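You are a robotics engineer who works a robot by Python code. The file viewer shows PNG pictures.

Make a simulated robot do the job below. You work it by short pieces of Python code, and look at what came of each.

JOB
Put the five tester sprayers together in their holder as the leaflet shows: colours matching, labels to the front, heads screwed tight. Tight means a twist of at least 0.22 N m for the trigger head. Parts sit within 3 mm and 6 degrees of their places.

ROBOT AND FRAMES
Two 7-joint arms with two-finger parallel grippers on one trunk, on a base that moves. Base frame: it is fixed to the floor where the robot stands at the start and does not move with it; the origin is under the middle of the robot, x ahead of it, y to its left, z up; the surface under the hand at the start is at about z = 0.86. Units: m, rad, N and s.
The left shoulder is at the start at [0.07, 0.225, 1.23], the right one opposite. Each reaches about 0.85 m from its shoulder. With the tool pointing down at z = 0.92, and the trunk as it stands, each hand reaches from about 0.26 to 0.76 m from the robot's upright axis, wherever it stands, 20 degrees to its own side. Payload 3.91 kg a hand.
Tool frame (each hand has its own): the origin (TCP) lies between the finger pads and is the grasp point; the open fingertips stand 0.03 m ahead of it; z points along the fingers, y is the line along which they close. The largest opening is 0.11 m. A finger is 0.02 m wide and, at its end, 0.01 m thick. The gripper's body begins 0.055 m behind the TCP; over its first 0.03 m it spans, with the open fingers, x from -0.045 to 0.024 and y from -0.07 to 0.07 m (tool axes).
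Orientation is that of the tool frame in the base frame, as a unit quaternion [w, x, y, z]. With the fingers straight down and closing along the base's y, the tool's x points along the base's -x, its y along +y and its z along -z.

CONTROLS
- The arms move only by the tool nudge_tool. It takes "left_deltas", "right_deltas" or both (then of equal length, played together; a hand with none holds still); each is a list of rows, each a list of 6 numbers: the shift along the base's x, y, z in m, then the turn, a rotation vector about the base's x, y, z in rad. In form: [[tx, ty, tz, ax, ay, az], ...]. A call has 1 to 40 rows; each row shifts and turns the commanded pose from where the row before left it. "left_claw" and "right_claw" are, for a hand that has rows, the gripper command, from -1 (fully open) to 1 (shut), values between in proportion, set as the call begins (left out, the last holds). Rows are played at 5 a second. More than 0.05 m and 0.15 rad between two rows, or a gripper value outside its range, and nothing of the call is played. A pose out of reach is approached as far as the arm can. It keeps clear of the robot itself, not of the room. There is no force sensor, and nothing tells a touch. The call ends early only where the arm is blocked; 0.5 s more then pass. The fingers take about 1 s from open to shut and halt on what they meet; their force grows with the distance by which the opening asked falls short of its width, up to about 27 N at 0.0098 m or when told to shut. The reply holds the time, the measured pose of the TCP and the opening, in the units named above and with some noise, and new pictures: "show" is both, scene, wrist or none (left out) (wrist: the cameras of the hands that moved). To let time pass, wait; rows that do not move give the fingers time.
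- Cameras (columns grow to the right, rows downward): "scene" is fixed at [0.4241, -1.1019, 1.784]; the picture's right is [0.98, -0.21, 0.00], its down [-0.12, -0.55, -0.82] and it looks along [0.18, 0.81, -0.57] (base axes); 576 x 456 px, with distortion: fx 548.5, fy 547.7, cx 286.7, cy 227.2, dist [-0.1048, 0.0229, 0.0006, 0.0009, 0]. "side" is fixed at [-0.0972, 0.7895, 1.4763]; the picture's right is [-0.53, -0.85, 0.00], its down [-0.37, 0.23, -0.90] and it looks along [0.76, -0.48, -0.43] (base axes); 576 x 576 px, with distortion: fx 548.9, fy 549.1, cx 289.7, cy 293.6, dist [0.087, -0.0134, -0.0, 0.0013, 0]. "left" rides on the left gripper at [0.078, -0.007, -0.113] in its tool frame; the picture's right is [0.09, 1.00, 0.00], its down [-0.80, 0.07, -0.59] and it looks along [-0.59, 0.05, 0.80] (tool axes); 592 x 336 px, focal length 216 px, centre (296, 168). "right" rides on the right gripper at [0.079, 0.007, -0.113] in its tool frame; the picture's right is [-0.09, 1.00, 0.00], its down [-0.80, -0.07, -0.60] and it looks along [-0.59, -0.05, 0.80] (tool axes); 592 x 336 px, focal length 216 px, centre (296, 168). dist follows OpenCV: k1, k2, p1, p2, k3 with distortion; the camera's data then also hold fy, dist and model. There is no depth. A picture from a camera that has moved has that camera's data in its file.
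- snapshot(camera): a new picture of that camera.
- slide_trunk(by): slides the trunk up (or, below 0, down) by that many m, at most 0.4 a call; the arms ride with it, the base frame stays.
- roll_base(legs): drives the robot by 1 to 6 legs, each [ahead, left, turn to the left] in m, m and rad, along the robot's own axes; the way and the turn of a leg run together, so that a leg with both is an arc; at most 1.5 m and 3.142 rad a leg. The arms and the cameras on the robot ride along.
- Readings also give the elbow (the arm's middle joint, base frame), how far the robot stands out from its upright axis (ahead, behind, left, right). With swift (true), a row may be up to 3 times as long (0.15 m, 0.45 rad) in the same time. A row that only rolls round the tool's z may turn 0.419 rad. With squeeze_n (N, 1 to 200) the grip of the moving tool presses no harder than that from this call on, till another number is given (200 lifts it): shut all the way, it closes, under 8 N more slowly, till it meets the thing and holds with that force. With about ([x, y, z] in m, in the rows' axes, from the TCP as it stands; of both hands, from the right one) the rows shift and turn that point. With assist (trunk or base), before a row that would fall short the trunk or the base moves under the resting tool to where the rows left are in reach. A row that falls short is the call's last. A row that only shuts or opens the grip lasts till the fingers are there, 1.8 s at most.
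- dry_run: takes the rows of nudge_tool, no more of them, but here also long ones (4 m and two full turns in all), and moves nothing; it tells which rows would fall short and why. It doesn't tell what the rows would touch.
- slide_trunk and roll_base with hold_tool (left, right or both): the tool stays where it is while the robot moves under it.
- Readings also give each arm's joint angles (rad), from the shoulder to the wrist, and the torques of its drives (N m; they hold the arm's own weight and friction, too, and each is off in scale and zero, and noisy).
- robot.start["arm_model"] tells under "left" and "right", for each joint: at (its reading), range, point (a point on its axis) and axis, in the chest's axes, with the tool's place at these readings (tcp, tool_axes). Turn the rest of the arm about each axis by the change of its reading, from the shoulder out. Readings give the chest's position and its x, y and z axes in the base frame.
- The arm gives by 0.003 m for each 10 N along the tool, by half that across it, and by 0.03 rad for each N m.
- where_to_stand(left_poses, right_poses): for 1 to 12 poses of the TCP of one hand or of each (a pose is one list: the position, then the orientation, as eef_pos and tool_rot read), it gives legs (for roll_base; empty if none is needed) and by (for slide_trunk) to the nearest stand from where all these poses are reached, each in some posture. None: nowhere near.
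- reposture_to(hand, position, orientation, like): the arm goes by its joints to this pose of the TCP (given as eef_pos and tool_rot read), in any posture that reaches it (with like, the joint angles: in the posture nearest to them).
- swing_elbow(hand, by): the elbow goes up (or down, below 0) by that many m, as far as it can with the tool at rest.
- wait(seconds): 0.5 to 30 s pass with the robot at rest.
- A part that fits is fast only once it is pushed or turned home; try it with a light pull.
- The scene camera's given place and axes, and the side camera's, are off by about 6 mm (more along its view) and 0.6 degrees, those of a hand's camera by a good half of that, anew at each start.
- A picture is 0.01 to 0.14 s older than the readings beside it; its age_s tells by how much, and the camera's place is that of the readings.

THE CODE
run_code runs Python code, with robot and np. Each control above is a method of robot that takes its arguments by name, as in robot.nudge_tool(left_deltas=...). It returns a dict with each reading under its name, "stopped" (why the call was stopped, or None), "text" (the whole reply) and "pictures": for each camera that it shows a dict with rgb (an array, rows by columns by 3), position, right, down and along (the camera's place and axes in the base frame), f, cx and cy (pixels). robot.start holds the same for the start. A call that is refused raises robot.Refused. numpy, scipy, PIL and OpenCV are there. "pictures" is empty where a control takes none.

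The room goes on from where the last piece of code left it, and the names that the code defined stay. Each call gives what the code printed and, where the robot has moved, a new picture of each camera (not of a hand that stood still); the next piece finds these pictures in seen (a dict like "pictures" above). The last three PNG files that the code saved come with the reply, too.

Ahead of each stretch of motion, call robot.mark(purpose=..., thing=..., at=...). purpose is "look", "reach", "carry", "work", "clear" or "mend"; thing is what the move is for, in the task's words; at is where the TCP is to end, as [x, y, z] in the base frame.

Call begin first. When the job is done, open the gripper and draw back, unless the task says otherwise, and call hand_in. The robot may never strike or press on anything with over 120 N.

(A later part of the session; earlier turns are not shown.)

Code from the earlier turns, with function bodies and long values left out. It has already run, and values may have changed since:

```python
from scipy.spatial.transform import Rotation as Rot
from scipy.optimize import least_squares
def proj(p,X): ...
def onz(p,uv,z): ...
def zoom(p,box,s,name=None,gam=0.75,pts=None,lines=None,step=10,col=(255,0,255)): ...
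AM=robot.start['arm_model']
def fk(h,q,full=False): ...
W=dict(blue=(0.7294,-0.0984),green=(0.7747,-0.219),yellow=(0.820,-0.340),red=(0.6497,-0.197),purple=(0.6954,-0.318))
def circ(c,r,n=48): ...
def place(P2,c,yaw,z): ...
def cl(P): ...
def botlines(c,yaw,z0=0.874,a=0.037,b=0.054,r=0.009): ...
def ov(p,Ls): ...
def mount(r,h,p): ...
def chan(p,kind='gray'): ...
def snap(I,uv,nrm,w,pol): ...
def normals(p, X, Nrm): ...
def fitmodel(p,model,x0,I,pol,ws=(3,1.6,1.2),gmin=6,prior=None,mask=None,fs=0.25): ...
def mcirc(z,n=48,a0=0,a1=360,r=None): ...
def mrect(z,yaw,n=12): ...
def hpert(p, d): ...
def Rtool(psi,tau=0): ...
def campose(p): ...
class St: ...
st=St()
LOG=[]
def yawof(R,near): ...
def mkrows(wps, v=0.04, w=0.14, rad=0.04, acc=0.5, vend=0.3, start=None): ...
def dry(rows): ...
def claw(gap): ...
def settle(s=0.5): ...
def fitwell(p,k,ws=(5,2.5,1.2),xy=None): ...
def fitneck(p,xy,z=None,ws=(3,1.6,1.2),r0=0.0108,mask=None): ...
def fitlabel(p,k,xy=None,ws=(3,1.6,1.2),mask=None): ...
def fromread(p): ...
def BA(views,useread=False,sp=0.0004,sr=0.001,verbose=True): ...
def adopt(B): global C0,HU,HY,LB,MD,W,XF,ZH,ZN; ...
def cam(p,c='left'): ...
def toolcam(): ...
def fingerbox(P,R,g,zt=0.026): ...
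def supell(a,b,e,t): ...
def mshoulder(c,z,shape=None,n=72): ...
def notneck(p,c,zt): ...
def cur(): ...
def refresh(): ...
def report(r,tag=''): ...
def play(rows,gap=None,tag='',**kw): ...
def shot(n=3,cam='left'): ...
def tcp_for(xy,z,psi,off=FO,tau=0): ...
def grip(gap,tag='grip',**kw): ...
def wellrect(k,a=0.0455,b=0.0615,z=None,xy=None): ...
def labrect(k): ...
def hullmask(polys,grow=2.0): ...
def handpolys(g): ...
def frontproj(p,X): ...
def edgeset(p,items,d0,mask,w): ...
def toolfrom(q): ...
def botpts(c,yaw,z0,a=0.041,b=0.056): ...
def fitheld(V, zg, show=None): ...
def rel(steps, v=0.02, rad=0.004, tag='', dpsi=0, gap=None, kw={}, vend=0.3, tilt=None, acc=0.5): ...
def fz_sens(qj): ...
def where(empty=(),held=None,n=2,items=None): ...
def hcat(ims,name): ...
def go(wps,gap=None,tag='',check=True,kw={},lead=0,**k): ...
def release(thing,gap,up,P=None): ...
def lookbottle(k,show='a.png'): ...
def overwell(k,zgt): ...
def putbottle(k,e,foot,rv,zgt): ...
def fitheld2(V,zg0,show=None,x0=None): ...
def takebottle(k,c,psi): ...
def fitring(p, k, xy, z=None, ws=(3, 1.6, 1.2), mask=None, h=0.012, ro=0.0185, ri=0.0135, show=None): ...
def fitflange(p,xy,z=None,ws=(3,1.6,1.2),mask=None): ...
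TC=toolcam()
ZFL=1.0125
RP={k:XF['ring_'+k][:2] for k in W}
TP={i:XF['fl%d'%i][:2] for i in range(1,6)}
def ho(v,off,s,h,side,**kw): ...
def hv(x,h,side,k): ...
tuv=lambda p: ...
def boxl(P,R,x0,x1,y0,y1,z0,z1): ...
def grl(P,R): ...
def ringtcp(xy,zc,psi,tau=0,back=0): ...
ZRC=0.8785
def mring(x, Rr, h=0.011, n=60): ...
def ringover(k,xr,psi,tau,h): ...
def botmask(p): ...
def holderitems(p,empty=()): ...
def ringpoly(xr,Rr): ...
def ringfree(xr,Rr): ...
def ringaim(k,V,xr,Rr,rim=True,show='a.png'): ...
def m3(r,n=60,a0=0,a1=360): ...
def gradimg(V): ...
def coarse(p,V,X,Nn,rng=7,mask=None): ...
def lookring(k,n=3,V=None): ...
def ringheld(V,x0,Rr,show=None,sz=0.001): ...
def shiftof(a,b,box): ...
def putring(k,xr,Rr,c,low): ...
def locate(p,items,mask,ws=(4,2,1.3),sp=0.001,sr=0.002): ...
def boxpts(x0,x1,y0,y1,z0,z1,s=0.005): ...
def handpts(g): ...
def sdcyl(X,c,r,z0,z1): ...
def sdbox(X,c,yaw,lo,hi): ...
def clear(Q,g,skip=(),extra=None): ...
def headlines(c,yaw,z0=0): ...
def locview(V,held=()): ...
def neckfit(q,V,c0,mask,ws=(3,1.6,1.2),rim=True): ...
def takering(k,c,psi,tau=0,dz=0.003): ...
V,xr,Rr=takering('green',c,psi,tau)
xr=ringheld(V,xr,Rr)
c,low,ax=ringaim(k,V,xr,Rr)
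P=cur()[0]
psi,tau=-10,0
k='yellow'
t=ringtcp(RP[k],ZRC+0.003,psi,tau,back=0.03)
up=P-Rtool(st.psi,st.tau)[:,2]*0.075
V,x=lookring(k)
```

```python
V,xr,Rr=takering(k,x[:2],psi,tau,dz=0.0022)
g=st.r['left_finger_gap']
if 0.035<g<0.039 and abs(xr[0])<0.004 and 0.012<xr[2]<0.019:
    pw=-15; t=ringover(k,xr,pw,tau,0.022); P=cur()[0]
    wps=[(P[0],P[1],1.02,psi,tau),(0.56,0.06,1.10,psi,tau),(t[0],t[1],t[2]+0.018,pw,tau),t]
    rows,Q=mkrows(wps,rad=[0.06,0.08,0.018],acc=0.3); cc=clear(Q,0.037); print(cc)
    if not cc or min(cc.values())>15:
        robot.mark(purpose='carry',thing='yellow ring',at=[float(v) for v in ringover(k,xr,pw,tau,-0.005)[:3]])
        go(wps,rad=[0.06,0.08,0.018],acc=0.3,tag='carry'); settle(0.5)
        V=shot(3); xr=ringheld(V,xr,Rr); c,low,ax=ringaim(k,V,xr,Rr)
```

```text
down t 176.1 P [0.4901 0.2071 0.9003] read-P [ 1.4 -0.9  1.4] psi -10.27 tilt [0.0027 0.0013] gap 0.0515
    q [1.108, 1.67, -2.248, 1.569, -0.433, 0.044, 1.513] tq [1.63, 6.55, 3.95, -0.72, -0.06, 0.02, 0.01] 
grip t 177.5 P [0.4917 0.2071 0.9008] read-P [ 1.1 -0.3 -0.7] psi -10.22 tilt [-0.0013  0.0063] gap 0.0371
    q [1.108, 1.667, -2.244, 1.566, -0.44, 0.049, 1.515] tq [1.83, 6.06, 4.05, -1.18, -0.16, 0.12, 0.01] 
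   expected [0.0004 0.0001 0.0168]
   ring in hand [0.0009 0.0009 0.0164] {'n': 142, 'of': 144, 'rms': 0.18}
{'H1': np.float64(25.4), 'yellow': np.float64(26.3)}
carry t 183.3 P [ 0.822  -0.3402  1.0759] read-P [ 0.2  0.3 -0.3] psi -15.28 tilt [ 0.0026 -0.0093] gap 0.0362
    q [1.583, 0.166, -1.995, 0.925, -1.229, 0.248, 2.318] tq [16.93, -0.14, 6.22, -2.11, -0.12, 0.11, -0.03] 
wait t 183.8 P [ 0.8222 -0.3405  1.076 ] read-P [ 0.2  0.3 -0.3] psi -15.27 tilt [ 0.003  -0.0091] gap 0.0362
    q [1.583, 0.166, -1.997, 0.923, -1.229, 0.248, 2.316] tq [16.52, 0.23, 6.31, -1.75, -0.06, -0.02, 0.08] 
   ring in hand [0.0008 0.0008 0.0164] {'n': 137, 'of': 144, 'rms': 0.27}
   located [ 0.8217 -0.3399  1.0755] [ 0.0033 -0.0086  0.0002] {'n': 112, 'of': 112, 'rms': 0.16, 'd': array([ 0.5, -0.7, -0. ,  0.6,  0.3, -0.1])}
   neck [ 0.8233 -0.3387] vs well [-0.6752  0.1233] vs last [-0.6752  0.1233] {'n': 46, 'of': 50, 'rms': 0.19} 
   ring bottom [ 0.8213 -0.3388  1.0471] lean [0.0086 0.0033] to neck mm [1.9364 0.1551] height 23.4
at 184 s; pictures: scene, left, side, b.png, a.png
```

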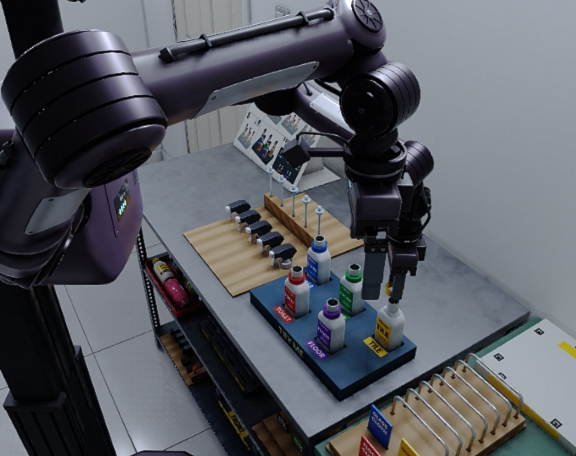

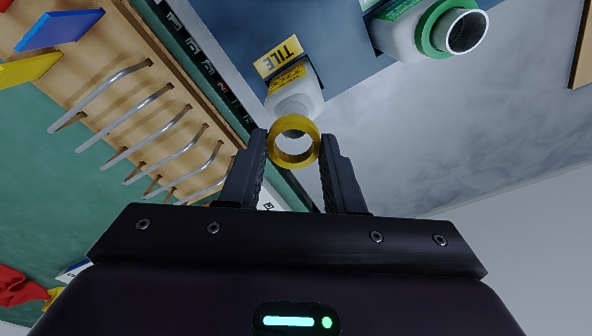

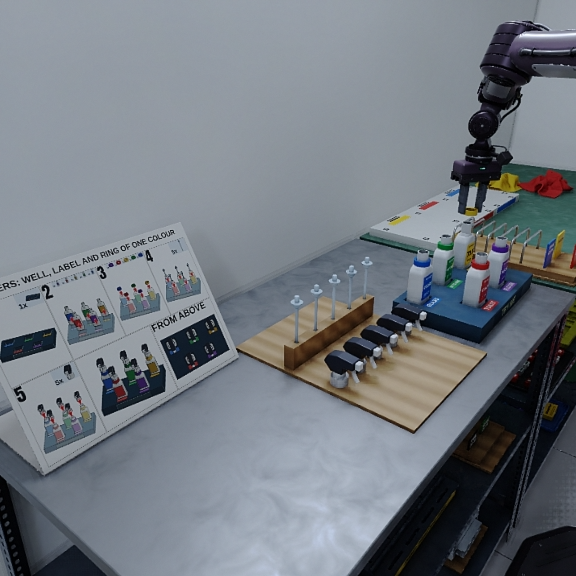

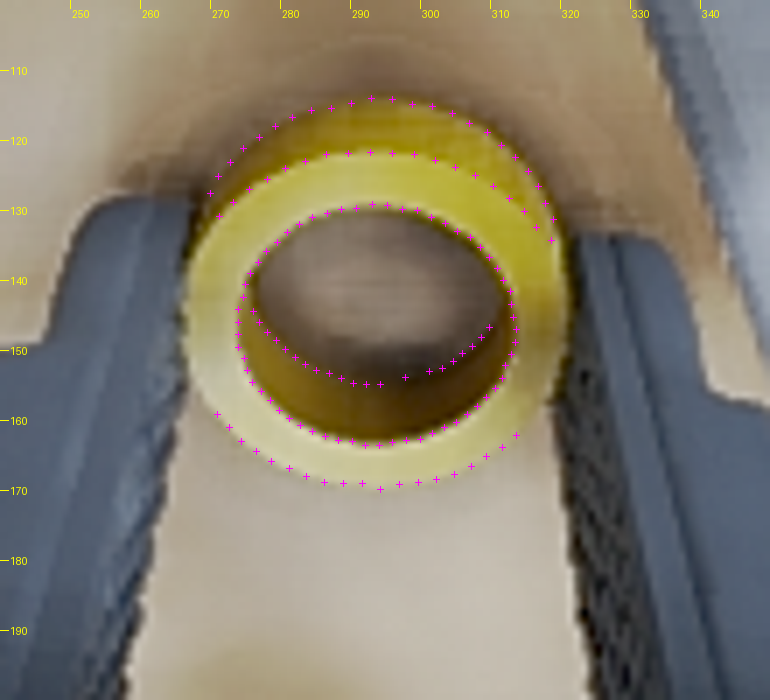

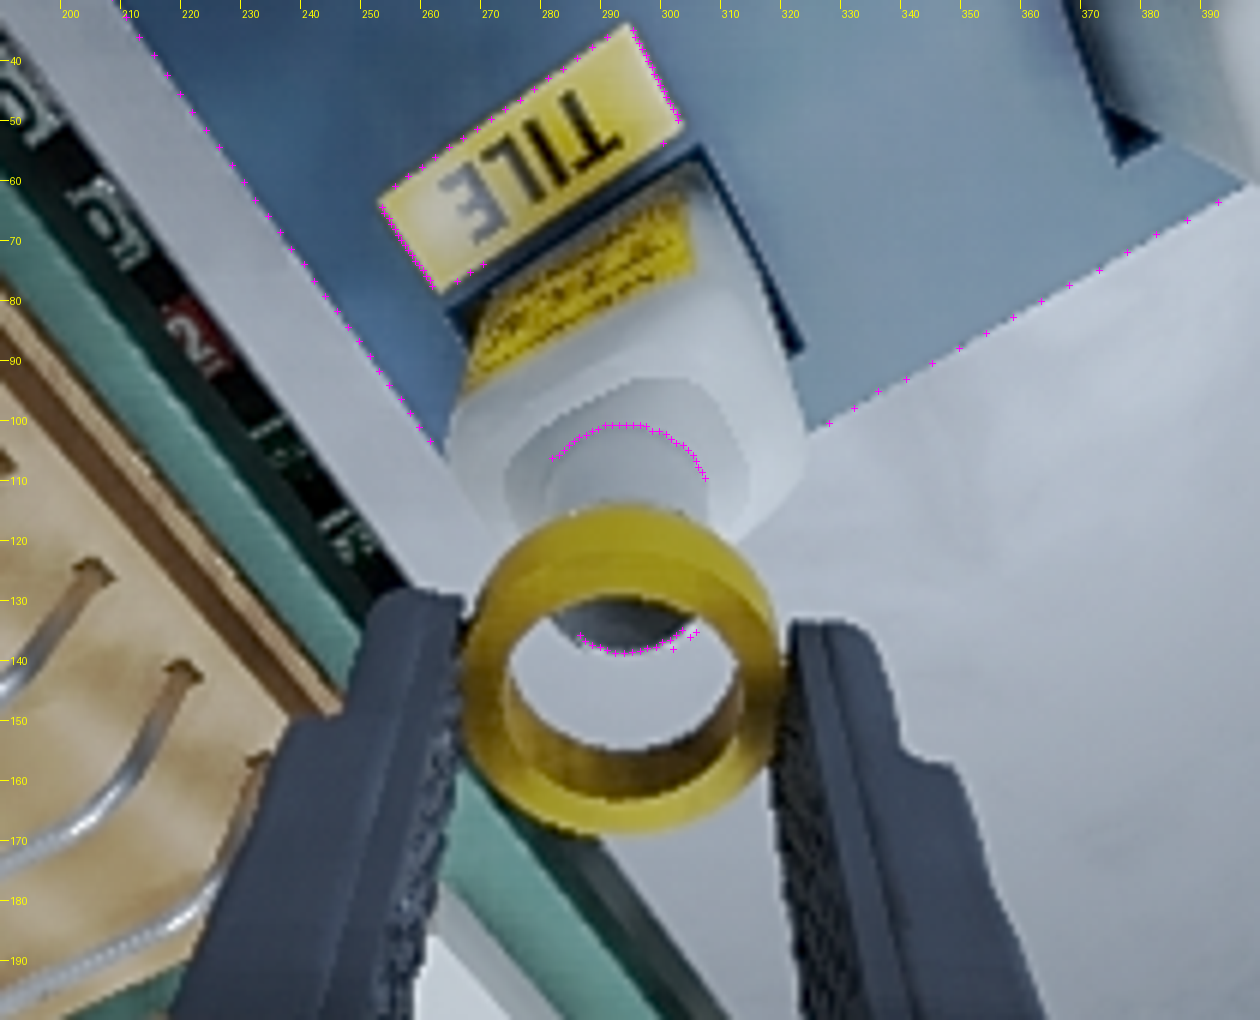

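```python
print(putring(k,xr,Rr,c,low))
```

```text
close t 185.0 P [ 0.8246 -0.3413  1.0545] read-P [ 1.2  0.4 -1.3] psi -15.30 tilt [ 0.0025 -0.0074] gap 0.0362
    q [1.538, 0.138, -2.011, 0.86, -1.199, 0.248, 2.293] tq [16.46, -0.1, 5.91, -1.94, -0.04, -0.04, 0.1] 
   located [ 0.8244 -0.3398  1.0543] [ 0.0036 -0.0073  0.0002] {'n': 107, 'of': 107, 'rms': 0.15, 'd': array([ 1.3, -0.5, -0.1,  0.3,  1. ,  0.5])}
   neck [ 0.8247 -0.3387] vs well [0.7666 0.046 ] vs last [ 1.4418 -0.0774] {'n': 30, 'of': 41, 'rms': 0.31} 
   ring bottom [ 0.824  -0.3387  1.0259] lean [0.0073 0.0036] to neck mm [ 0.7041 -0.0344] height 2.2
enter t 186.3 P [ 0.8245 -0.3406  1.0472] read-P [ 0.9 -1.1  0.4] psi -15.26 tilt [ 0.0032 -0.0062] gap 0.0362
    q [1.524, 0.129, -2.014, 0.841, -1.19, 0.246, 2.29] tq [16.43, -0.11, 5.44, -1.94, -0.09, -0.02, 0.02] 
   located [ 0.8245 -0.3406  1.0472] [ 0.0029 -0.0065 -0.0002] {'n': 106, 'of': 106, 'rms': 0.15, 'd': array([ 0. , -0. ,  0. , -0.3, -0.3, -0. ])}
   neck [ 0.8234 -0.3388] vs well [-0.4956 -0.0439] vs last [ 0.1797 -0.1673] {'n': 18, 'of': 18, 'rms': 0.13} 
   ring bottom [ 0.8241 -0.3396  1.0188] lean [0.0065 0.0029] to neck mm [-0.6454  0.7148] height -4.9
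   ring in hand [0.0005 0.0008 0.0171] {'n': 136, 'of': 144, 'rms': 0.26}
seat t 187.8 P [ 0.8253 -0.3393  1.0223] read-P [ 1.7 -0.5 -1. ] psi -15.24 tilt [ 0.0037 -0.0077] gap 0.0362
    q [1.468, 0.101, -2.03, 0.773, -1.154, 0.243, 2.265] tq [15.91, 0.33, 5.36, -1.82, 0.0, 0.03, 0.01] 
   located [ 0.8247 -0.3388  1.0217] [ 0.0037 -0.0072  0.0002] {'n': 106, 'of': 106, 'rms': 0.18, 'd': array([ 0.4, -0.9,  0.1,  0.5,  0. , -0.2])}
   neck [ 0.8233 -0.3387] vs well [-0.6752  0.1233] vs last [0. 0.] {'n': 0, 'of': 0, 'rms': nan} 
   ring bottom [ 0.8243 -0.3377  0.9932] lean [0.0072 0.0037] to neck mm [-1.0605 -1.0116] height -30.5
True
at 188 s; pictures: scene, left, side, b.png, a.png
```

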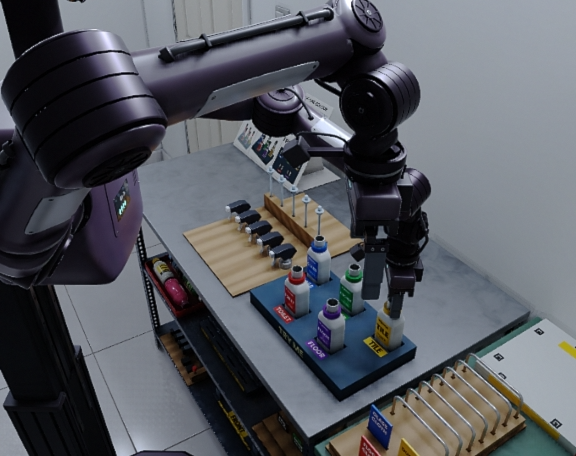

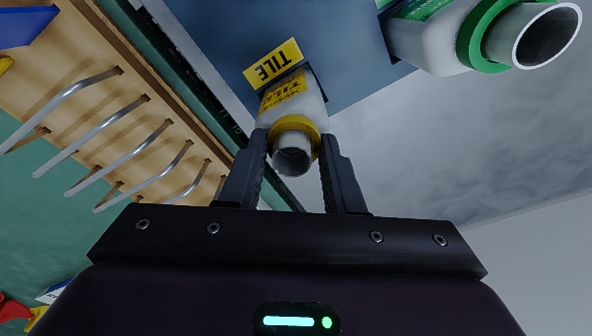

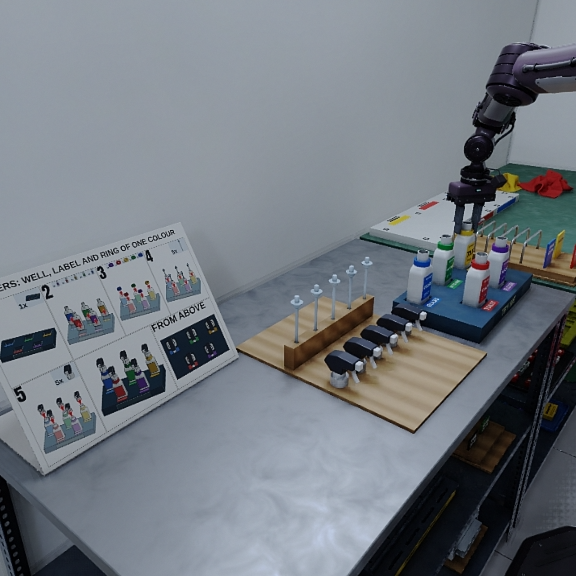

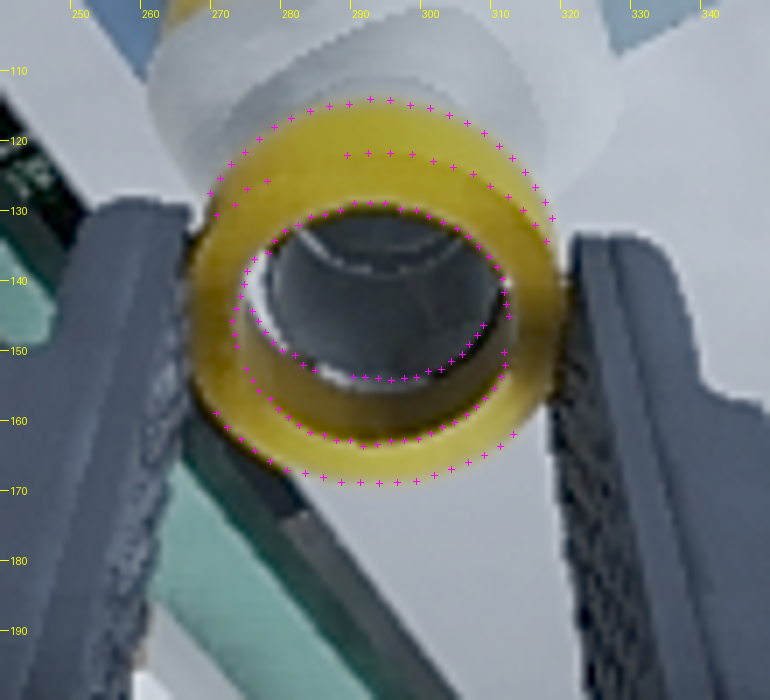

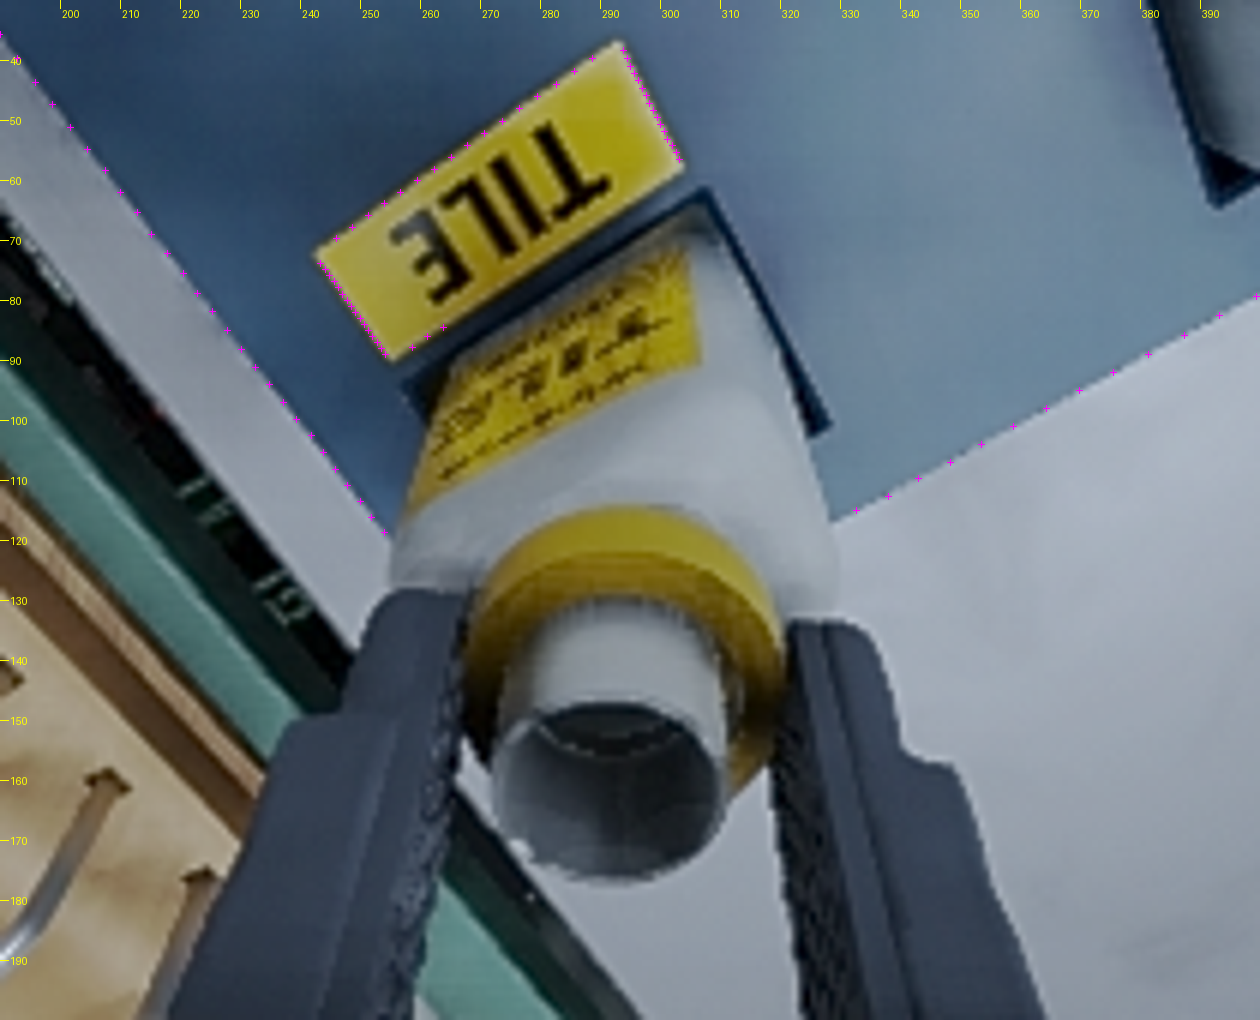

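```python
P=cur()[0]; ZG=ZFL+0.0275
for i,b_ in zip((5,4,3,2,1),('yellow','purple','green','red','blue')):
    t=tcp_for(TP[i],ZG,-15); w=tcp_for(W[b_],ZG+0.014,-15)
    wps=[(P[0],P[1],1.09,-15),(t[0],t[1],1.09,-15),t,(t[0],t[1],1.22,-15),(w[0],w[1],1.22,-15),w]
    rows,Q=mkrows(wps,v=0.1,w=0.3); print(i,b_,len(rows),dry(rows))
```

```text
5 yellow 14 None
4 purple 15 None
3 green 15 row 9 (row 9: joint 3, 5 at its end (1 is at the shoulder); short by 0.05 m and 0.0 rad; another posture of the arm reaches the last pose; with assist the robot looks for a place from which the rows are in reach)
2 red 16 row 9, 10, 11, 12, 13, 14 (row 9: joint 3, 5 at its end (1 is at the shoulder); short by 0.051 m and 0.0 rad; another posture of the arm reaches the last pose; with assist the robot looks for a place from which the rows are in reach)
1 blue 16 row 9, 10, 11, 12, 13, 14 (row 9: joint 3, 5 at its end (1 is at the shoulder); short by 0.011 m and 0.0 rad; another posture of the arm reaches the last pose; with assist the robot looks for a place from which the rows are in reach)
at 188 s; pictures: scene, side
```

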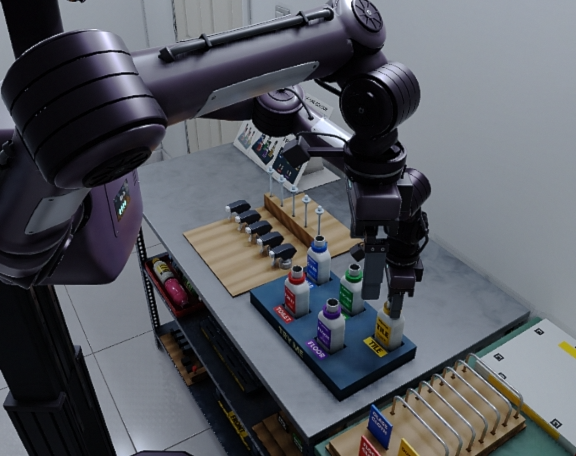

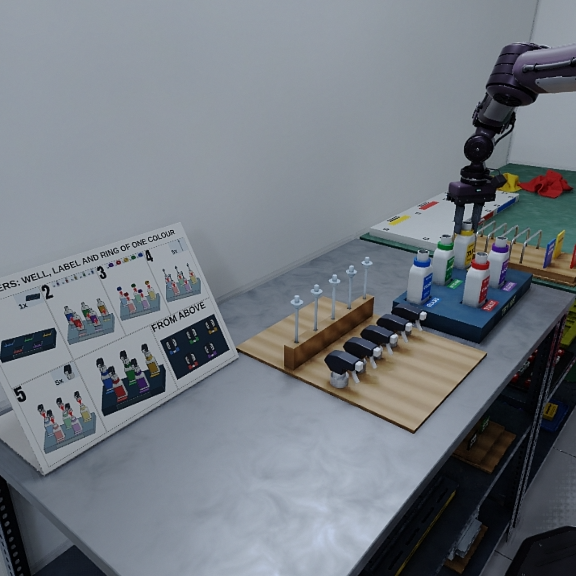

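```python
am=robot.start['arm_model']['left']
print([j['range'] for j in am['joints']] if 'joints' in am else am)
for tau_ in (0,-8,-12):
  for ZC in (1.205,):
    for i,b_ in zip((5,4,3,2,1),('yellow','purple','green','red','blue')):
        t=tcp_for(TP[i],ZG,-15,tau=tau_); w=tcp_for(W[b_],ZG+0.014,-15,tau=tau_)
        wps=[(P[0],P[1],1.09,-15,tau_),(t[0],t[1],1.09,-15,tau_),t,(t[0],t[1],ZC,-15,tau_),(w[0],w[1],ZC,-15,tau_),w]
        rows,Q=mkrows(wps,v=0.042,w=0.3); print(tau_,ZC,i,b_,len(rows),dry(rows[:40]))
```

```text
{'at': [2.58134, 0.43232, -2.5042, 1.37584, -1.46224, 0.91961, 2.12354], 'range': [[-1.15192, 2.96706], [-0.40143, 2.56563], [-2.56563, 2.56563], [0.03491, 2.51327], [-1.46608, 1.46608], [-2.00713, 2.00713], [-3.00197, 3.00197]], 'point': [[0.0649, 0.1548, 0.0005], [0.0649, 0.2248, 0.0005], [0.108, 0.2625, 0.0699], [0.2249, 0.3397, 0.2276], [0.4853, 0.2221, 0.2267], [0.517, 0.2728, 0.1815], [0.5174, 0.2728, 0.1265]], 'axis': [[0.0, -1.0, -0.0001], [-0.8493, -0.0001, 0.5278], [-0.4793, -0.4189, -0.7713], [0.3276, 0.7298, -0.6], [-0.3124, -0.5156, -0.7978], [-0.8509, 0.5253, -0.0063], [-0.0075, -0.0002, 1.0]], 'slides': [False, False, False, False, False, False, False], 'tcp': [0.5184, 0.2729, -0.0085], 'tool_axes': [[-1.0, 0.0003, -0.0075], [0.0003, 1.0, 0.0002], [0.0075, 0.0002, -1.0]]}
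0 1.205 5 yellow 29 None
0 1.205 4 purple 31 None
0 1.205 3 green 32 row 19 (row 19: joint 3, 5 at its end (1 is at the shoulder); short by 0.03 m and 0.0 rad; another posture of the arm reaches the last pose; with assist the robot looks for a place from which the rows are in reach)
0 1.205 2 red 34 row 19, 20, 21, 22, 23, 24 (row 19: joint 3, 5 at its end (1 is at the shoulder); short by 0.011 m and 0.0 rad; another posture of the arm reaches the last pose; with assist the robot looks for a place from which the rows are in reach)
0 1.205 1 blue 35 row 21, 22, 23, 24, 25 (row 21: joint 3, 5 at its end (1 is at the shoulder); short by 0.022 m and 0.0 rad; another posture of the arm reaches the last pose; with assist the robot looks for a place from which the rows are in reach)
-8 1.205 5 yellow 29 None
-8 1.205 4 purple 31 None
-8 1.205 3 green 32 row 19 (row 19: joint 3, 5 at its end (1 is at the shoulder); short by 0.039 m and 0.0 rad; another posture of the arm reaches the last pose; with assist the robot looks for a place from which the rows are in reach)
-8 1.205 2 red 34 None
-8 1.205 1 blue 35 None
-12 1.205 5 yellow 29 None
-12 1.205 4 purple 31 None
-12 1.205 3 green 32 row 20, 31, 32 (row 20: joint 5 at its end (1 is at the shoulder); short by 0.018 m and 0.0 rad; another posture of the arm reaches the last pose; with assist the robot looks for a place from which the rows are in reach)
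-12 1.205 2 red 34 None
-12 1.205 1 blue 35 None
at 188 s; pictures: scene, side
```

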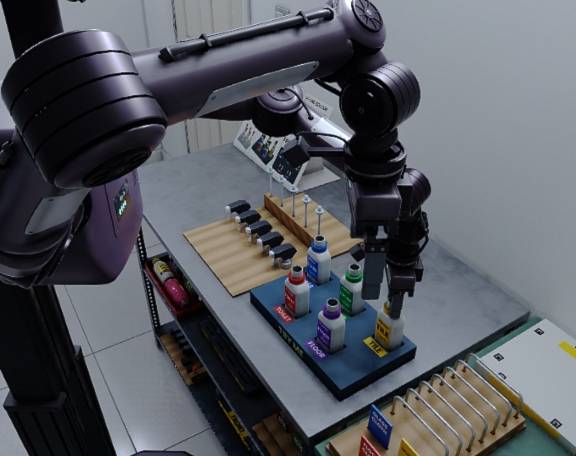

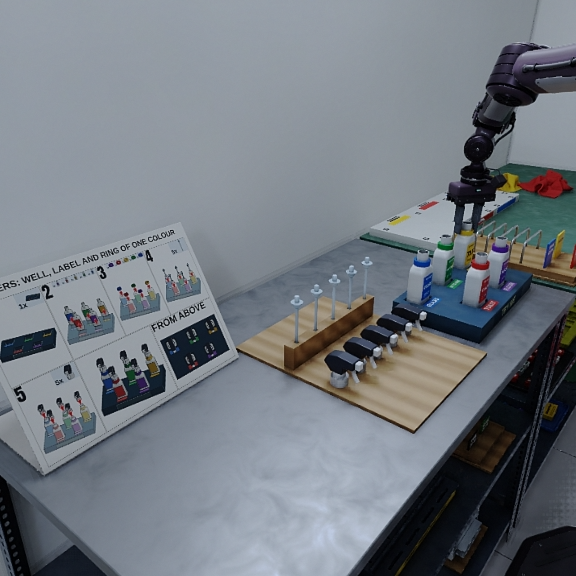

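```python
RNG=np.array(AM['left']['range'])
def chest(dz=0):
    return np.array(st.r['chest position'])+[0,0,dz],np.array(st.r['chest axes']).T
def ikfam(P,R,q0,dz=0,j=0,vals=None):
    C,Rc=chest(dz); Pc=Rc.T@(np.array(P)-C); Rt=Rc.T@R; out=[]
    for a in vals:
        def f(y):
            q=np.insert(y,j,a); p,r=fk('left',q); return np.r_[p-Pc,0.3*Rot.from_matrix(r@Rt.T).as_rotvec()]
        s=least_squares(f,np.delete(q0,j)); q=np.insert(s.x,j,a)
        if s.cost<1e-9: out.append(q); q0=q
    return out
q0=np.array(st.r['left_joint angles'])
for name,xy in [('T5',TP[5]),('T3',TP[3]),('T1',TP[1])]+[(b_,W[b_]) for b_ in W]:
    for z in (1.20,):
        fam=ikfam([*xy,z],Rtool(-15,0),np.array([1.4,0.9,-1.9,1.5,-1.2,0,2.0]),vals=np.arange(1.0,2.9,0.2))
        print(name,z)
        for q in fam: print('    ',np.round(q,2),'margin',round(np.minimum(q-RNG[:,0],RNG[:,1]-q).min(),2))
```

```text
T5 1.2
     [ 1.    1.05 -0.55  1.28 -1.99 -0.4   1.7 ] margin -0.53
     [ 1.2   1.15 -0.92  1.34 -1.84 -0.21  1.68] margin -0.37
     [ 1.4   1.2  -1.22  1.37 -1.75 -0.1   1.69] margin -0.28
     [ 1.6   1.22 -1.5   1.4  -1.67 -0.01  1.7 ] margin -0.21
     [ 1.8   1.21 -1.77  1.42 -1.6   0.08  1.72] margin -0.13
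     [ 2.    1.19 -2.05  1.45 -1.52  0.16  1.74] margin -0.05
     [ 2.2   1.14 -2.34  1.48 -1.41  0.27  1.78] margin 0.06
     [ 2.4   1.02 -2.69  1.53 -1.22  0.41  1.87] margin -0.12
T3 1.2
     [ 1.    1.37 -0.74  1.25 -1.8  -0.19  1.37] margin -0.33
     [ 1.2   1.41 -1.    1.27 -1.75 -0.12  1.37] margin -0.28
     [ 1.4   1.42 -1.25  1.28 -1.71 -0.07  1.38] margin -0.24
     [ 1.6   1.43 -1.49  1.29 -1.68 -0.03  1.39] margin -0.21
     [ 1.8   1.43 -1.73  1.3  -1.65  0.01  1.39] margin -0.18
     [ 2.    1.42 -1.96  1.32 -1.62  0.05  1.4 ] margin -0.15
     [ 2.2   1.4  -2.21  1.33 -1.58  0.1   1.41] margin -0.11
     [ 2.4   1.37 -2.47  1.35 -1.52  0.16  1.43] margin -0.06
     [ 2.6   1.3  -2.78  1.38 -1.42  0.27  1.47] margin -0.21
T1 1.2
     [ 1.    1.47 -0.74  0.91 -1.74 -0.2   0.96] margin -0.28
     [ 1.2   1.48 -1.    0.93 -1.72 -0.15  0.97] margin -0.25
     [ 1.4   1.49 -1.23  0.94 -1.7  -0.11  0.97] margin -0.23
     [ 1.6   1.5  -1.47  0.95 -1.68 -0.08  0.98] margin -0.22
     [ 1.8   1.5  -1.69  0.96 -1.67 -0.05  0.98] margin -0.2
     [ 2.    1.49 -1.92  0.97 -1.65 -0.01  0.99] margin -0.18
     [ 2.2   1.49 -2.16  0.98 -1.63  0.02  1.  ] margin -0.17
     [ 2.4   1.47 -2.4   0.99 -1.61  0.06  1.01] margin -0.14
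     [ 2.6   1.44 -2.67  1.01 -1.57  0.13  1.02] margin -0.1
     [ 2.8   1.35 -3.04  1.07 -1.45  0.3   1.08] margin -0.47
blue 1.2
     [ 1.    0.89 -0.63  1.63 -2.07 -0.32  2.17] margin -0.6
     [ 1.2   1.01 -0.95  1.68 -1.89 -0.16  2.15] margin -0.42
     [ 1.4   1.07 -1.23  1.7  -1.77 -0.06  2.15] margin -0.3
     [ 1.6   1.09 -1.5   1.73 -1.67  0.03  2.16] margin -0.2
     [ 1.8   1.08 -1.76  1.75 -1.57  0.11  2.18] margin -0.1
     [ 2.    1.06 -2.02  1.77 -1.46  0.19  2.2 ] margin 0.01
     [ 2.2   0.99 -2.3   1.8  -1.32  0.28  2.24] margin 0.15
     [ 2.4   0.86 -2.61  1.84 -1.1   0.4   2.32] margin -0.04
green 1.2
     [ 1.2   0.52 -0.79  1.29 -2.05 -0.46  2.28] margin -0.59
     [ 1.4   0.64 -1.18  1.37 -1.83 -0.19  2.25] margin -0.36
     [ 1.6   0.68 -1.5   1.43 -1.66  0.01  2.27] margin -0.19
     [ 1.8   0.67 -1.81  1.48 -1.49  0.19  2.31] margin -0.02
     [ 2.    0.61 -2.12  1.54 -1.29  0.36  2.4 ] margin 0.18
     [ 2.2   0.49 -2.46  1.6  -1.    0.53  2.54] margin 0.11
     [ 2.4   0.17 -2.93  1.68 -0.36  0.71  2.9 ] margin -0.36
yellow 1.2
     [ 1.4   0.1  -0.86  0.64 -1.88 -0.65  2.1 ] margin -0.41
     [ 1.6   0.2  -1.49  0.83 -1.66 -0.04  2.15] margin -0.19
     [ 1.8   0.19 -1.95  0.97 -1.42  0.37  2.29] margin 0.04
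     [ 2.    0.11 -2.36  1.13 -1.06  0.69  2.55] margin 0.2
     [ 2.2  -0.09 -2.86  1.29 -0.28  0.9   3.1 ] margin -0.3
red 1.2
     [ 1.    0.74 -0.72  1.98 -2.13 -0.21  2.64] margin -0.67
     [ 1.2   0.86 -0.99  2.01 -1.93 -0.1   2.61] margin -0.47
     [ 1.4   0.93 -1.24  2.03 -1.79 -0.01  2.61] margin -0.32
     [ 1.6   0.95 -1.49  2.05 -1.66  0.07  2.62] margin -0.19
     [ 1.8   0.95 -1.72  2.07 -1.54  0.13  2.63] margin -0.07
     [ 2.    0.92 -1.96  2.09 -1.4   0.2   2.66] margin 0.06
     [ 2.2   0.85 -2.21  2.11 -1.24  0.27  2.69] margin 0.22
     [ 2.4   0.72 -2.47  2.14 -1.02  0.35  2.76] margin 0.09
     [ 2.6   0.45 -2.79  2.17 -0.63  0.45  2.89] margin -0.22
purple 1.2
     [ 1.    0.1  -0.51  1.42 -2.5  -0.69  2.86] margin -1.04
     [ 1.2   0.37 -0.92  1.54 -2.07 -0.36  2.67] margin -0.61
     [ 1.4   0.47 -1.22  1.6  -1.84 -0.14  2.64] margin -0.38
     [ 1.6   0.51 -1.5   1.65 -1.65  0.03  2.66] margin -0.19
     [ 1.8   0.51 -1.76  1.7  -1.47  0.19  2.7 ] margin 0.0
     [ 2.    0.45 -2.03  1.74 -1.25  0.33  2.77] margin 0.21
     [ 2.2   0.35 -2.3   1.79 -0.98  0.47  2.89] margin 0.11
     [ 2.4   0.14 -2.6   1.84 -0.56  0.6   3.09] margin -0.09
at 188 s; pictures: none, as the robot has not moved
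```

```python
release('yellow ring',0.052,1.085)
P=cur()[0]; psi,tau=-15,0; i=5
t=tcp_for(TP[i],ZG+0.025,psi)
robot.mark(purpose='reach',thing='dip tube',at=[float(v) for v in tcp_for(TP[i],ZG,psi)[:3]])
wps=[(P[0],P[1],1.092,psi),(t[0],t[1],1.092,psi),t]
rows,Q=mkrows(wps,rad=[0.025,0.025],acc=0.3); print(clear(Q,0.052),dry(rows),len(rows),np.round(Q[:6],3))
n=int(np.argmax(Q[:,2]>1.075))
```

```text
open t 188.7 P [ 0.8259 -0.3393  1.0203] read-P [ 0.5 -0.9 -0.5] psi -15.25 tilt [ 0.0036 -0.0087] gap 0.052
    q [1.466, 0.098, -2.033, 0.766, -1.154, 0.246, 2.262] tq [16.95, 0.12, 5.61, -1.86, -0.09, -0.05, 0.07] 
{'yellow': np.float64(2.8), 'T5': np.float64(25.9)} None 15 [[  0.826  -0.339   1.02  -15.248   0.   ]
 [  0.826  -0.339   1.029 -15.217   0.   ]
 [  0.826  -0.339   1.049 -15.147   0.   ]
 [  0.825  -0.337   1.08  -15.04    0.   ]
 [  0.821  -0.304   1.092 -15.      0.   ]
 [  0.815  -0.268   1.092 -15.      0.   ]]
at 189 s; pictures: scene, left, side
```

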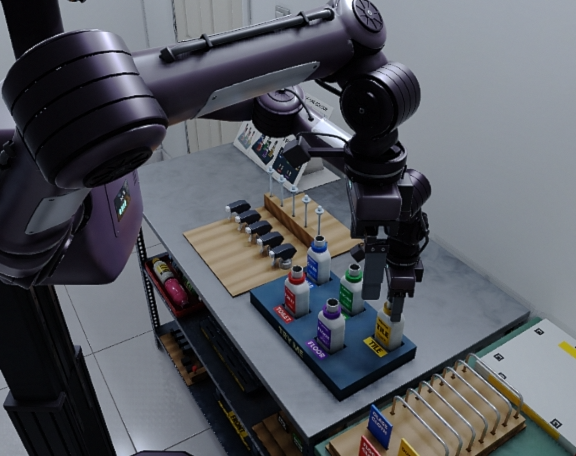

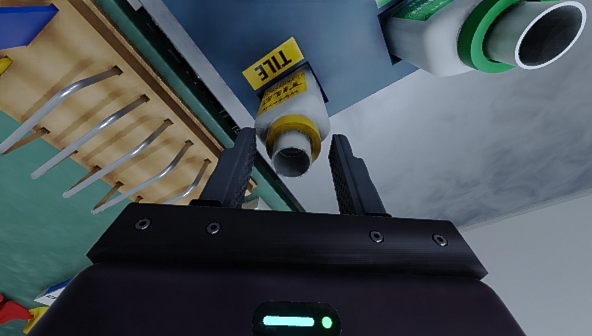

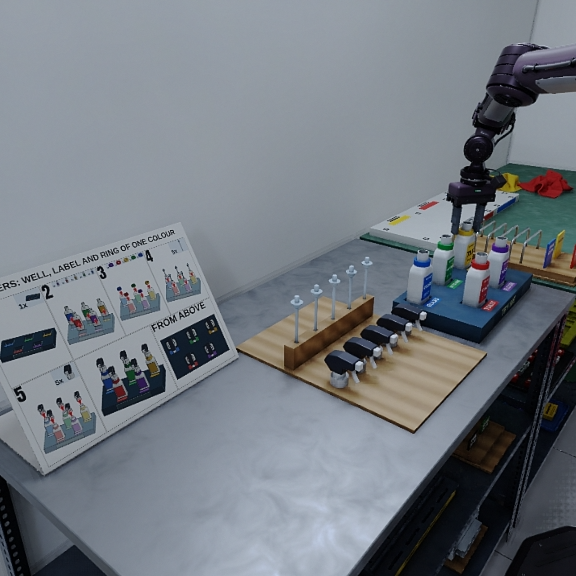

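```python
go(wps,rad=[0.025,0.025],acc=0.3,tag='to tube'); settle(0.5)
V=shot(3); p=cam(V)
zoom(p,(230,40,360,200),7,'a.png',lines=[proj(p,cl(circ([*TP[i],ZFL],0.0121))),proj(p,cl(circ([*TP[i],1.024],0.005))),proj(p,np.array([[*TP[i],ZFL],[*TP[i],0.9236]]))],gam=1)
zoom(p,(230,40,360,200),7,'b.png',gam=1)
```

```text
to tube t 192.7 P [0.7666 0.0347 1.064 ] read-P [3.6 0.4 0.3] psi -14.85 tilt [-0.0033  0.0033] gap 0.052
    q [1.717, 1.147, -2.128, 1.41, -1.161, 0.126, 1.796] tq [11.17, -1.06, 7.9, -0.97, -0.11, -0.02, 0.03] 
wait t 193.2 P [0.7663 0.0349 1.0641] read-P [3.7 0.4 0.3] psi -14.88 tilt [-0.0038  0.003 ] gap 0.052
    q [1.717, 1.147, -2.128, 1.412, -1.161, 0.126, 1.796] tq [10.7, -1.41, 8.01, -1.59, -0.09, 0.04, 0.03]
at 193 s; pictures: scene, left, side, a.png, b.png
```

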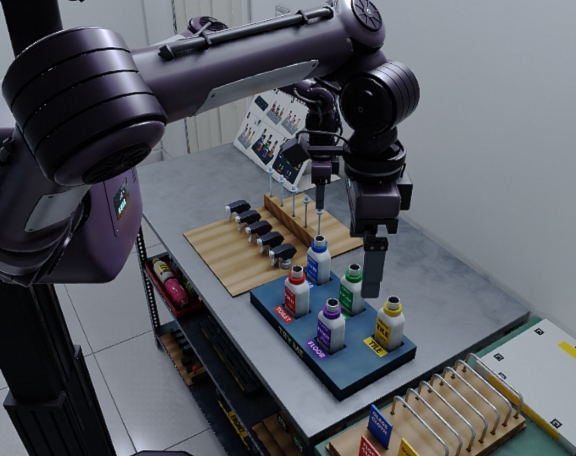

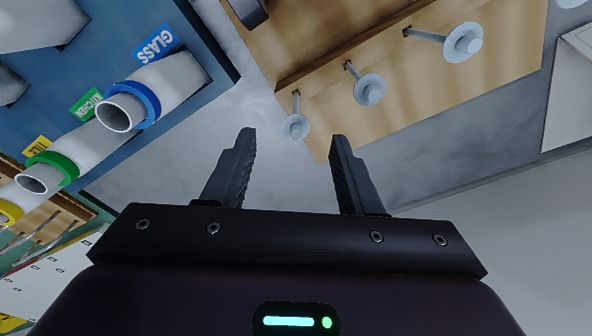

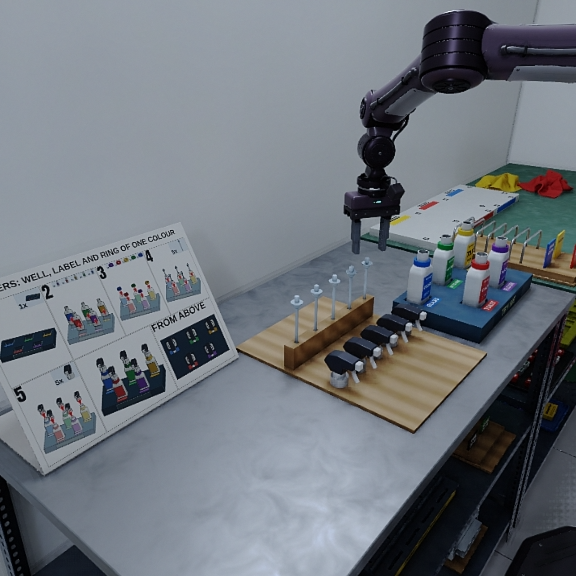

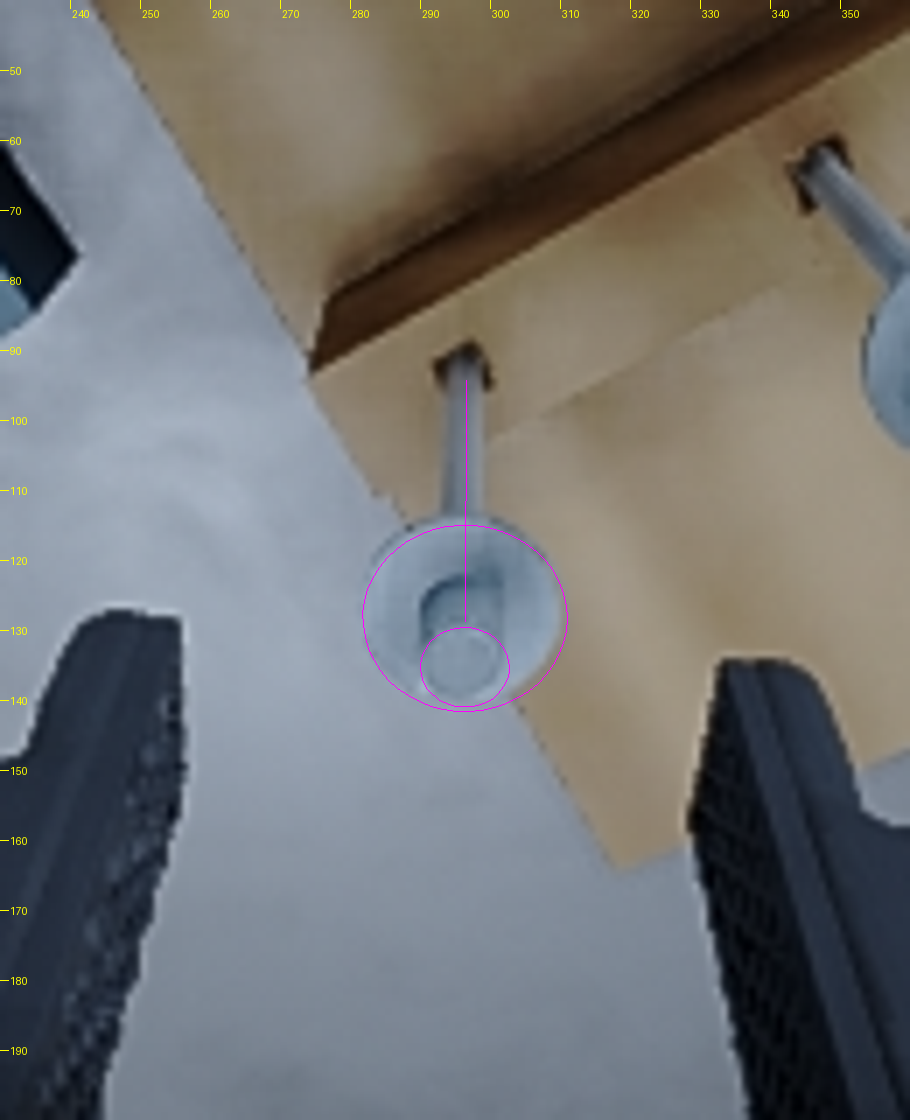

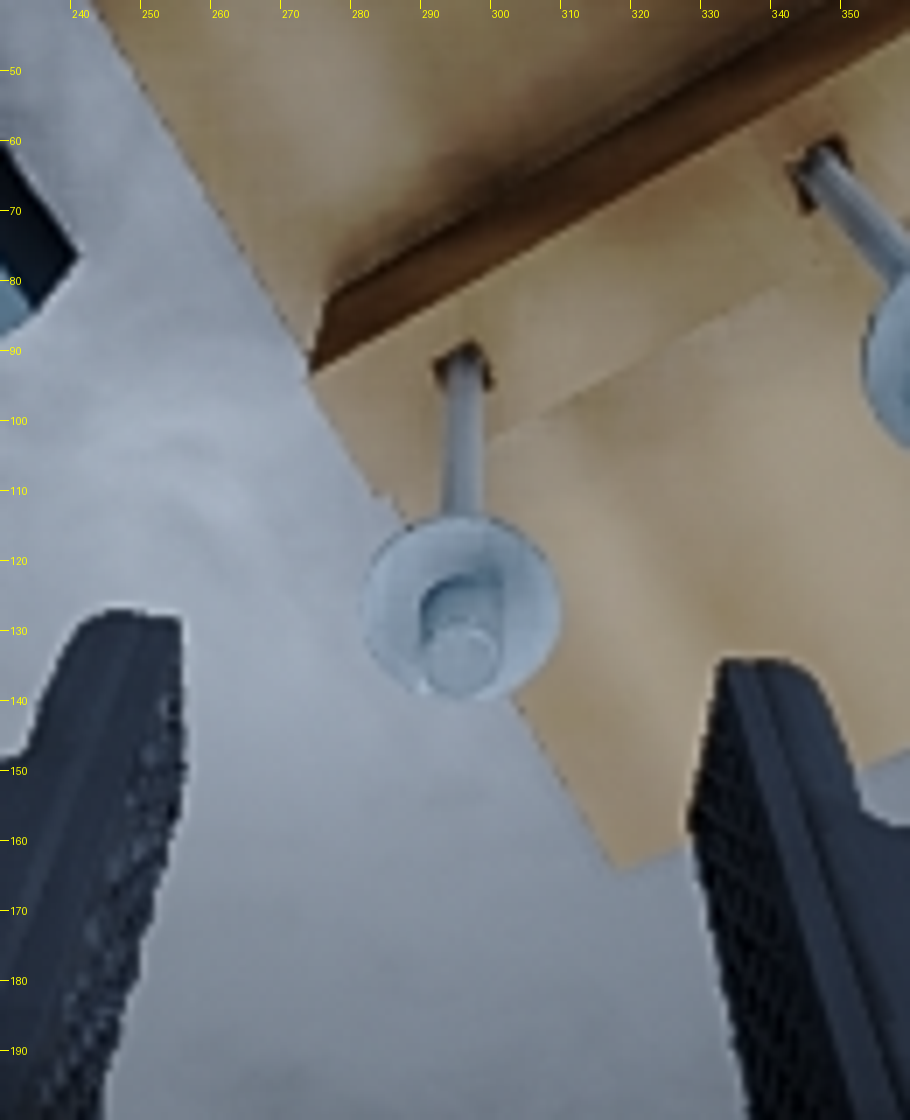

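```python
def mflange(x,Rr,r=0.0121,n=48,th=0.0015):
    # outline of the flange: far half of the top edge, near half of the lower edge; Rr z points down the tube, x to the camera
    t=np.linspace(0,2*np.pi,n,endpoint=False); o=np.c_[np.cos(t),np.sin(t),0*t]; tg=np.c_[-np.sin(t),np.cos(t),0*t]
    X=r*o+np.c_[0*t,0*t,th*(np.cos(t)>0)]
    return X@Rr.T+x[:3],(tg@Rr.T,o@Rr.T)
def looktube(i,V=None,show='b.png'):
    V=shot(3) if V is None else V; p=cam(V); d=p['position'][:2]-TP[i]; Rw=Rtool(np.degrees(np.arctan2(d[1],d[0]))+180)
    x0=np.r_[TP[i],ZFL]; x0=onz(p,proj(p,x0)+coarse(p,V,*mflange(x0,Rw),rng=5),ZFL)
    x,info=fitmodel(p,lambda x:mflange(x,Rw,r=x[3]),np.r_[x0,0.0121],np.asarray(V['rgbf']),0,ws=(1.6,1.2),gmin=4,prior=[1,1,0.0001,0.001]); pt=info.pop('pts')
    print('tube',i,x,'vs map',(x[:2]-TP[i])*1000,info)
    u=proj(p,x[:3])
    if show: zoom(p,(u[0]-50,u[1]-50,u[0]+50,u[1]+40),6,show,pts=pt,gam=1)
    return V,x
for j in (3,4,5): _,x=looktube(j,V,'b%d.png'%j)
```

```text
tube 3 [0.7277 0.156  1.0125 0.0117] vs map [-1.047  -0.2279] {'n': 43, 'of': 48, 'rms': 0.24}
tube 4 [0.7481 0.0963 1.0125 0.0117] vs map [-0.8396 -0.4359] {'n': 45, 'of': 48, 'rms': 0.23}
tube 5 [0.7686 0.0369 1.0125 0.0115] vs map [-0.6775 -0.2878] {'n': 41, 'of': 48, 'rms': 0.23}
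at 193 s; pictures: b3.png, b4.png, b5.png
```

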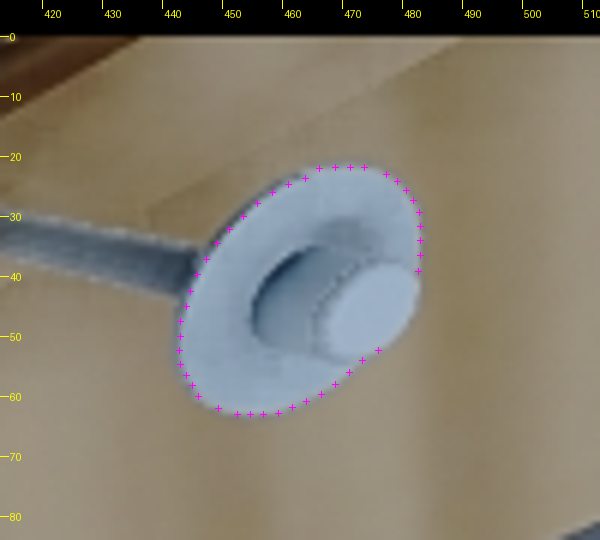

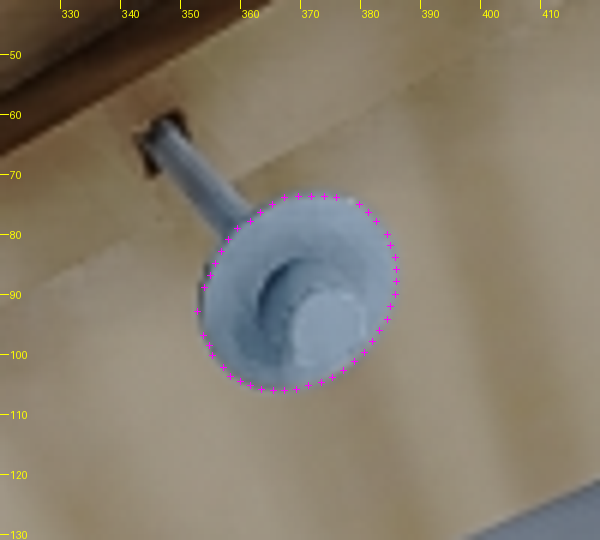

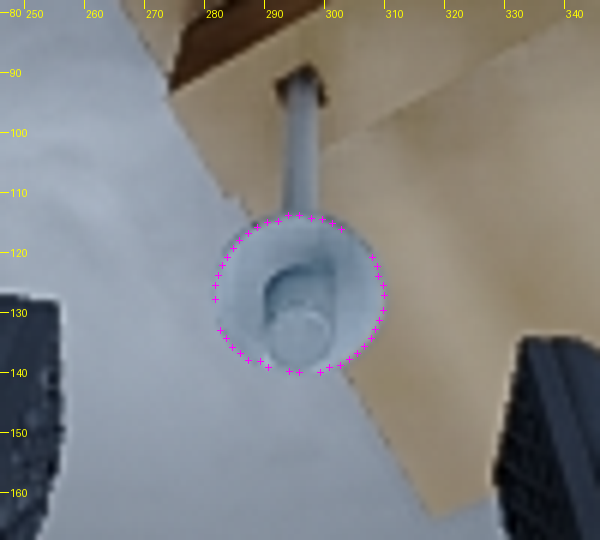

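```python
ZG=ZFL+0.027
def tubeheld(V,x0,Rr,show='b.png'):
    tc=dict(TC); tc['rgb']=V['rgb']; g=st.r['left_finger_gap']; hm=hullmask(handpolys(g),0.5)
    x0=np.array(x0[:3]); x0=onz(TC,proj(TC,x0)+coarse(TC,V,*mflange(x0,Rr,0.0117),rng=4,mask=hm),x0[2])
    x,info=fitmodel(TC,lambda x:mflange(x,Rr,0.0117),x0,np.asarray(V['rgbf']),0,ws=(1.6,1.2),gmin=4,prior=[1,1,0.0005],mask=hm); pt=info.pop('pts')
    if show: zoom(tc,(250,60,340,170),8,show,pts=pt,gam=0.9)
    print('   flange in hand',x,info); return x
def taketube(i,c,psi):
    go([tcp_for(c,ZG,psi)],gap=0.03,tag='down',v=0.008,vend=0.25)
    grip(0,squeeze_n=20)
    V=shot(3); Pa=np.mean([cur()[0],st.r['left_eef_pos'],LOG[-2][1],LOG[-2][0]['left_eef_pos']],0)
    x0=Rtool(st.psi).T@(np.array([c[0],c[1],ZFL])-Pa); print('   expected',x0)
    return V,tubeheld(V,x0,np.eye(3))
V,xt=taketube(5,x[:2],psi)
```

```text
down t 194.9 P [0.771  0.0376 1.0415] read-P [-0.2 -0.6 -1.1] psi -14.78 tilt [-0.001   0.0003] gap 0.0297
    q [1.676, 1.119, -2.154, 1.374, -1.096, 0.136, 1.798] tq [10.68, -1.2, 7.68, -1.43, -0.15, 0.13, -0.03] 
grip t 196.4 P [0.7705 0.0365 1.0405] read-P [0.5 0.3 0. ] psi -14.83 tilt [0.0009 0.0056] gap 0.0089
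    q [1.674, 1.112, -2.152, 1.367, -1.101, 0.14, 1.798] tq [10.84, -1.04, 7.52, -1.43, -0.03, 0.16, -0.04] 
   expected [ 0.0021 -0.0006  0.0282]
   flange in hand [-0.0027  0.0011  0.0313] {'n': 14, 'of': 48, 'rms': 0.17}
at 196 s; pictures: scene, left, side, b.png
```

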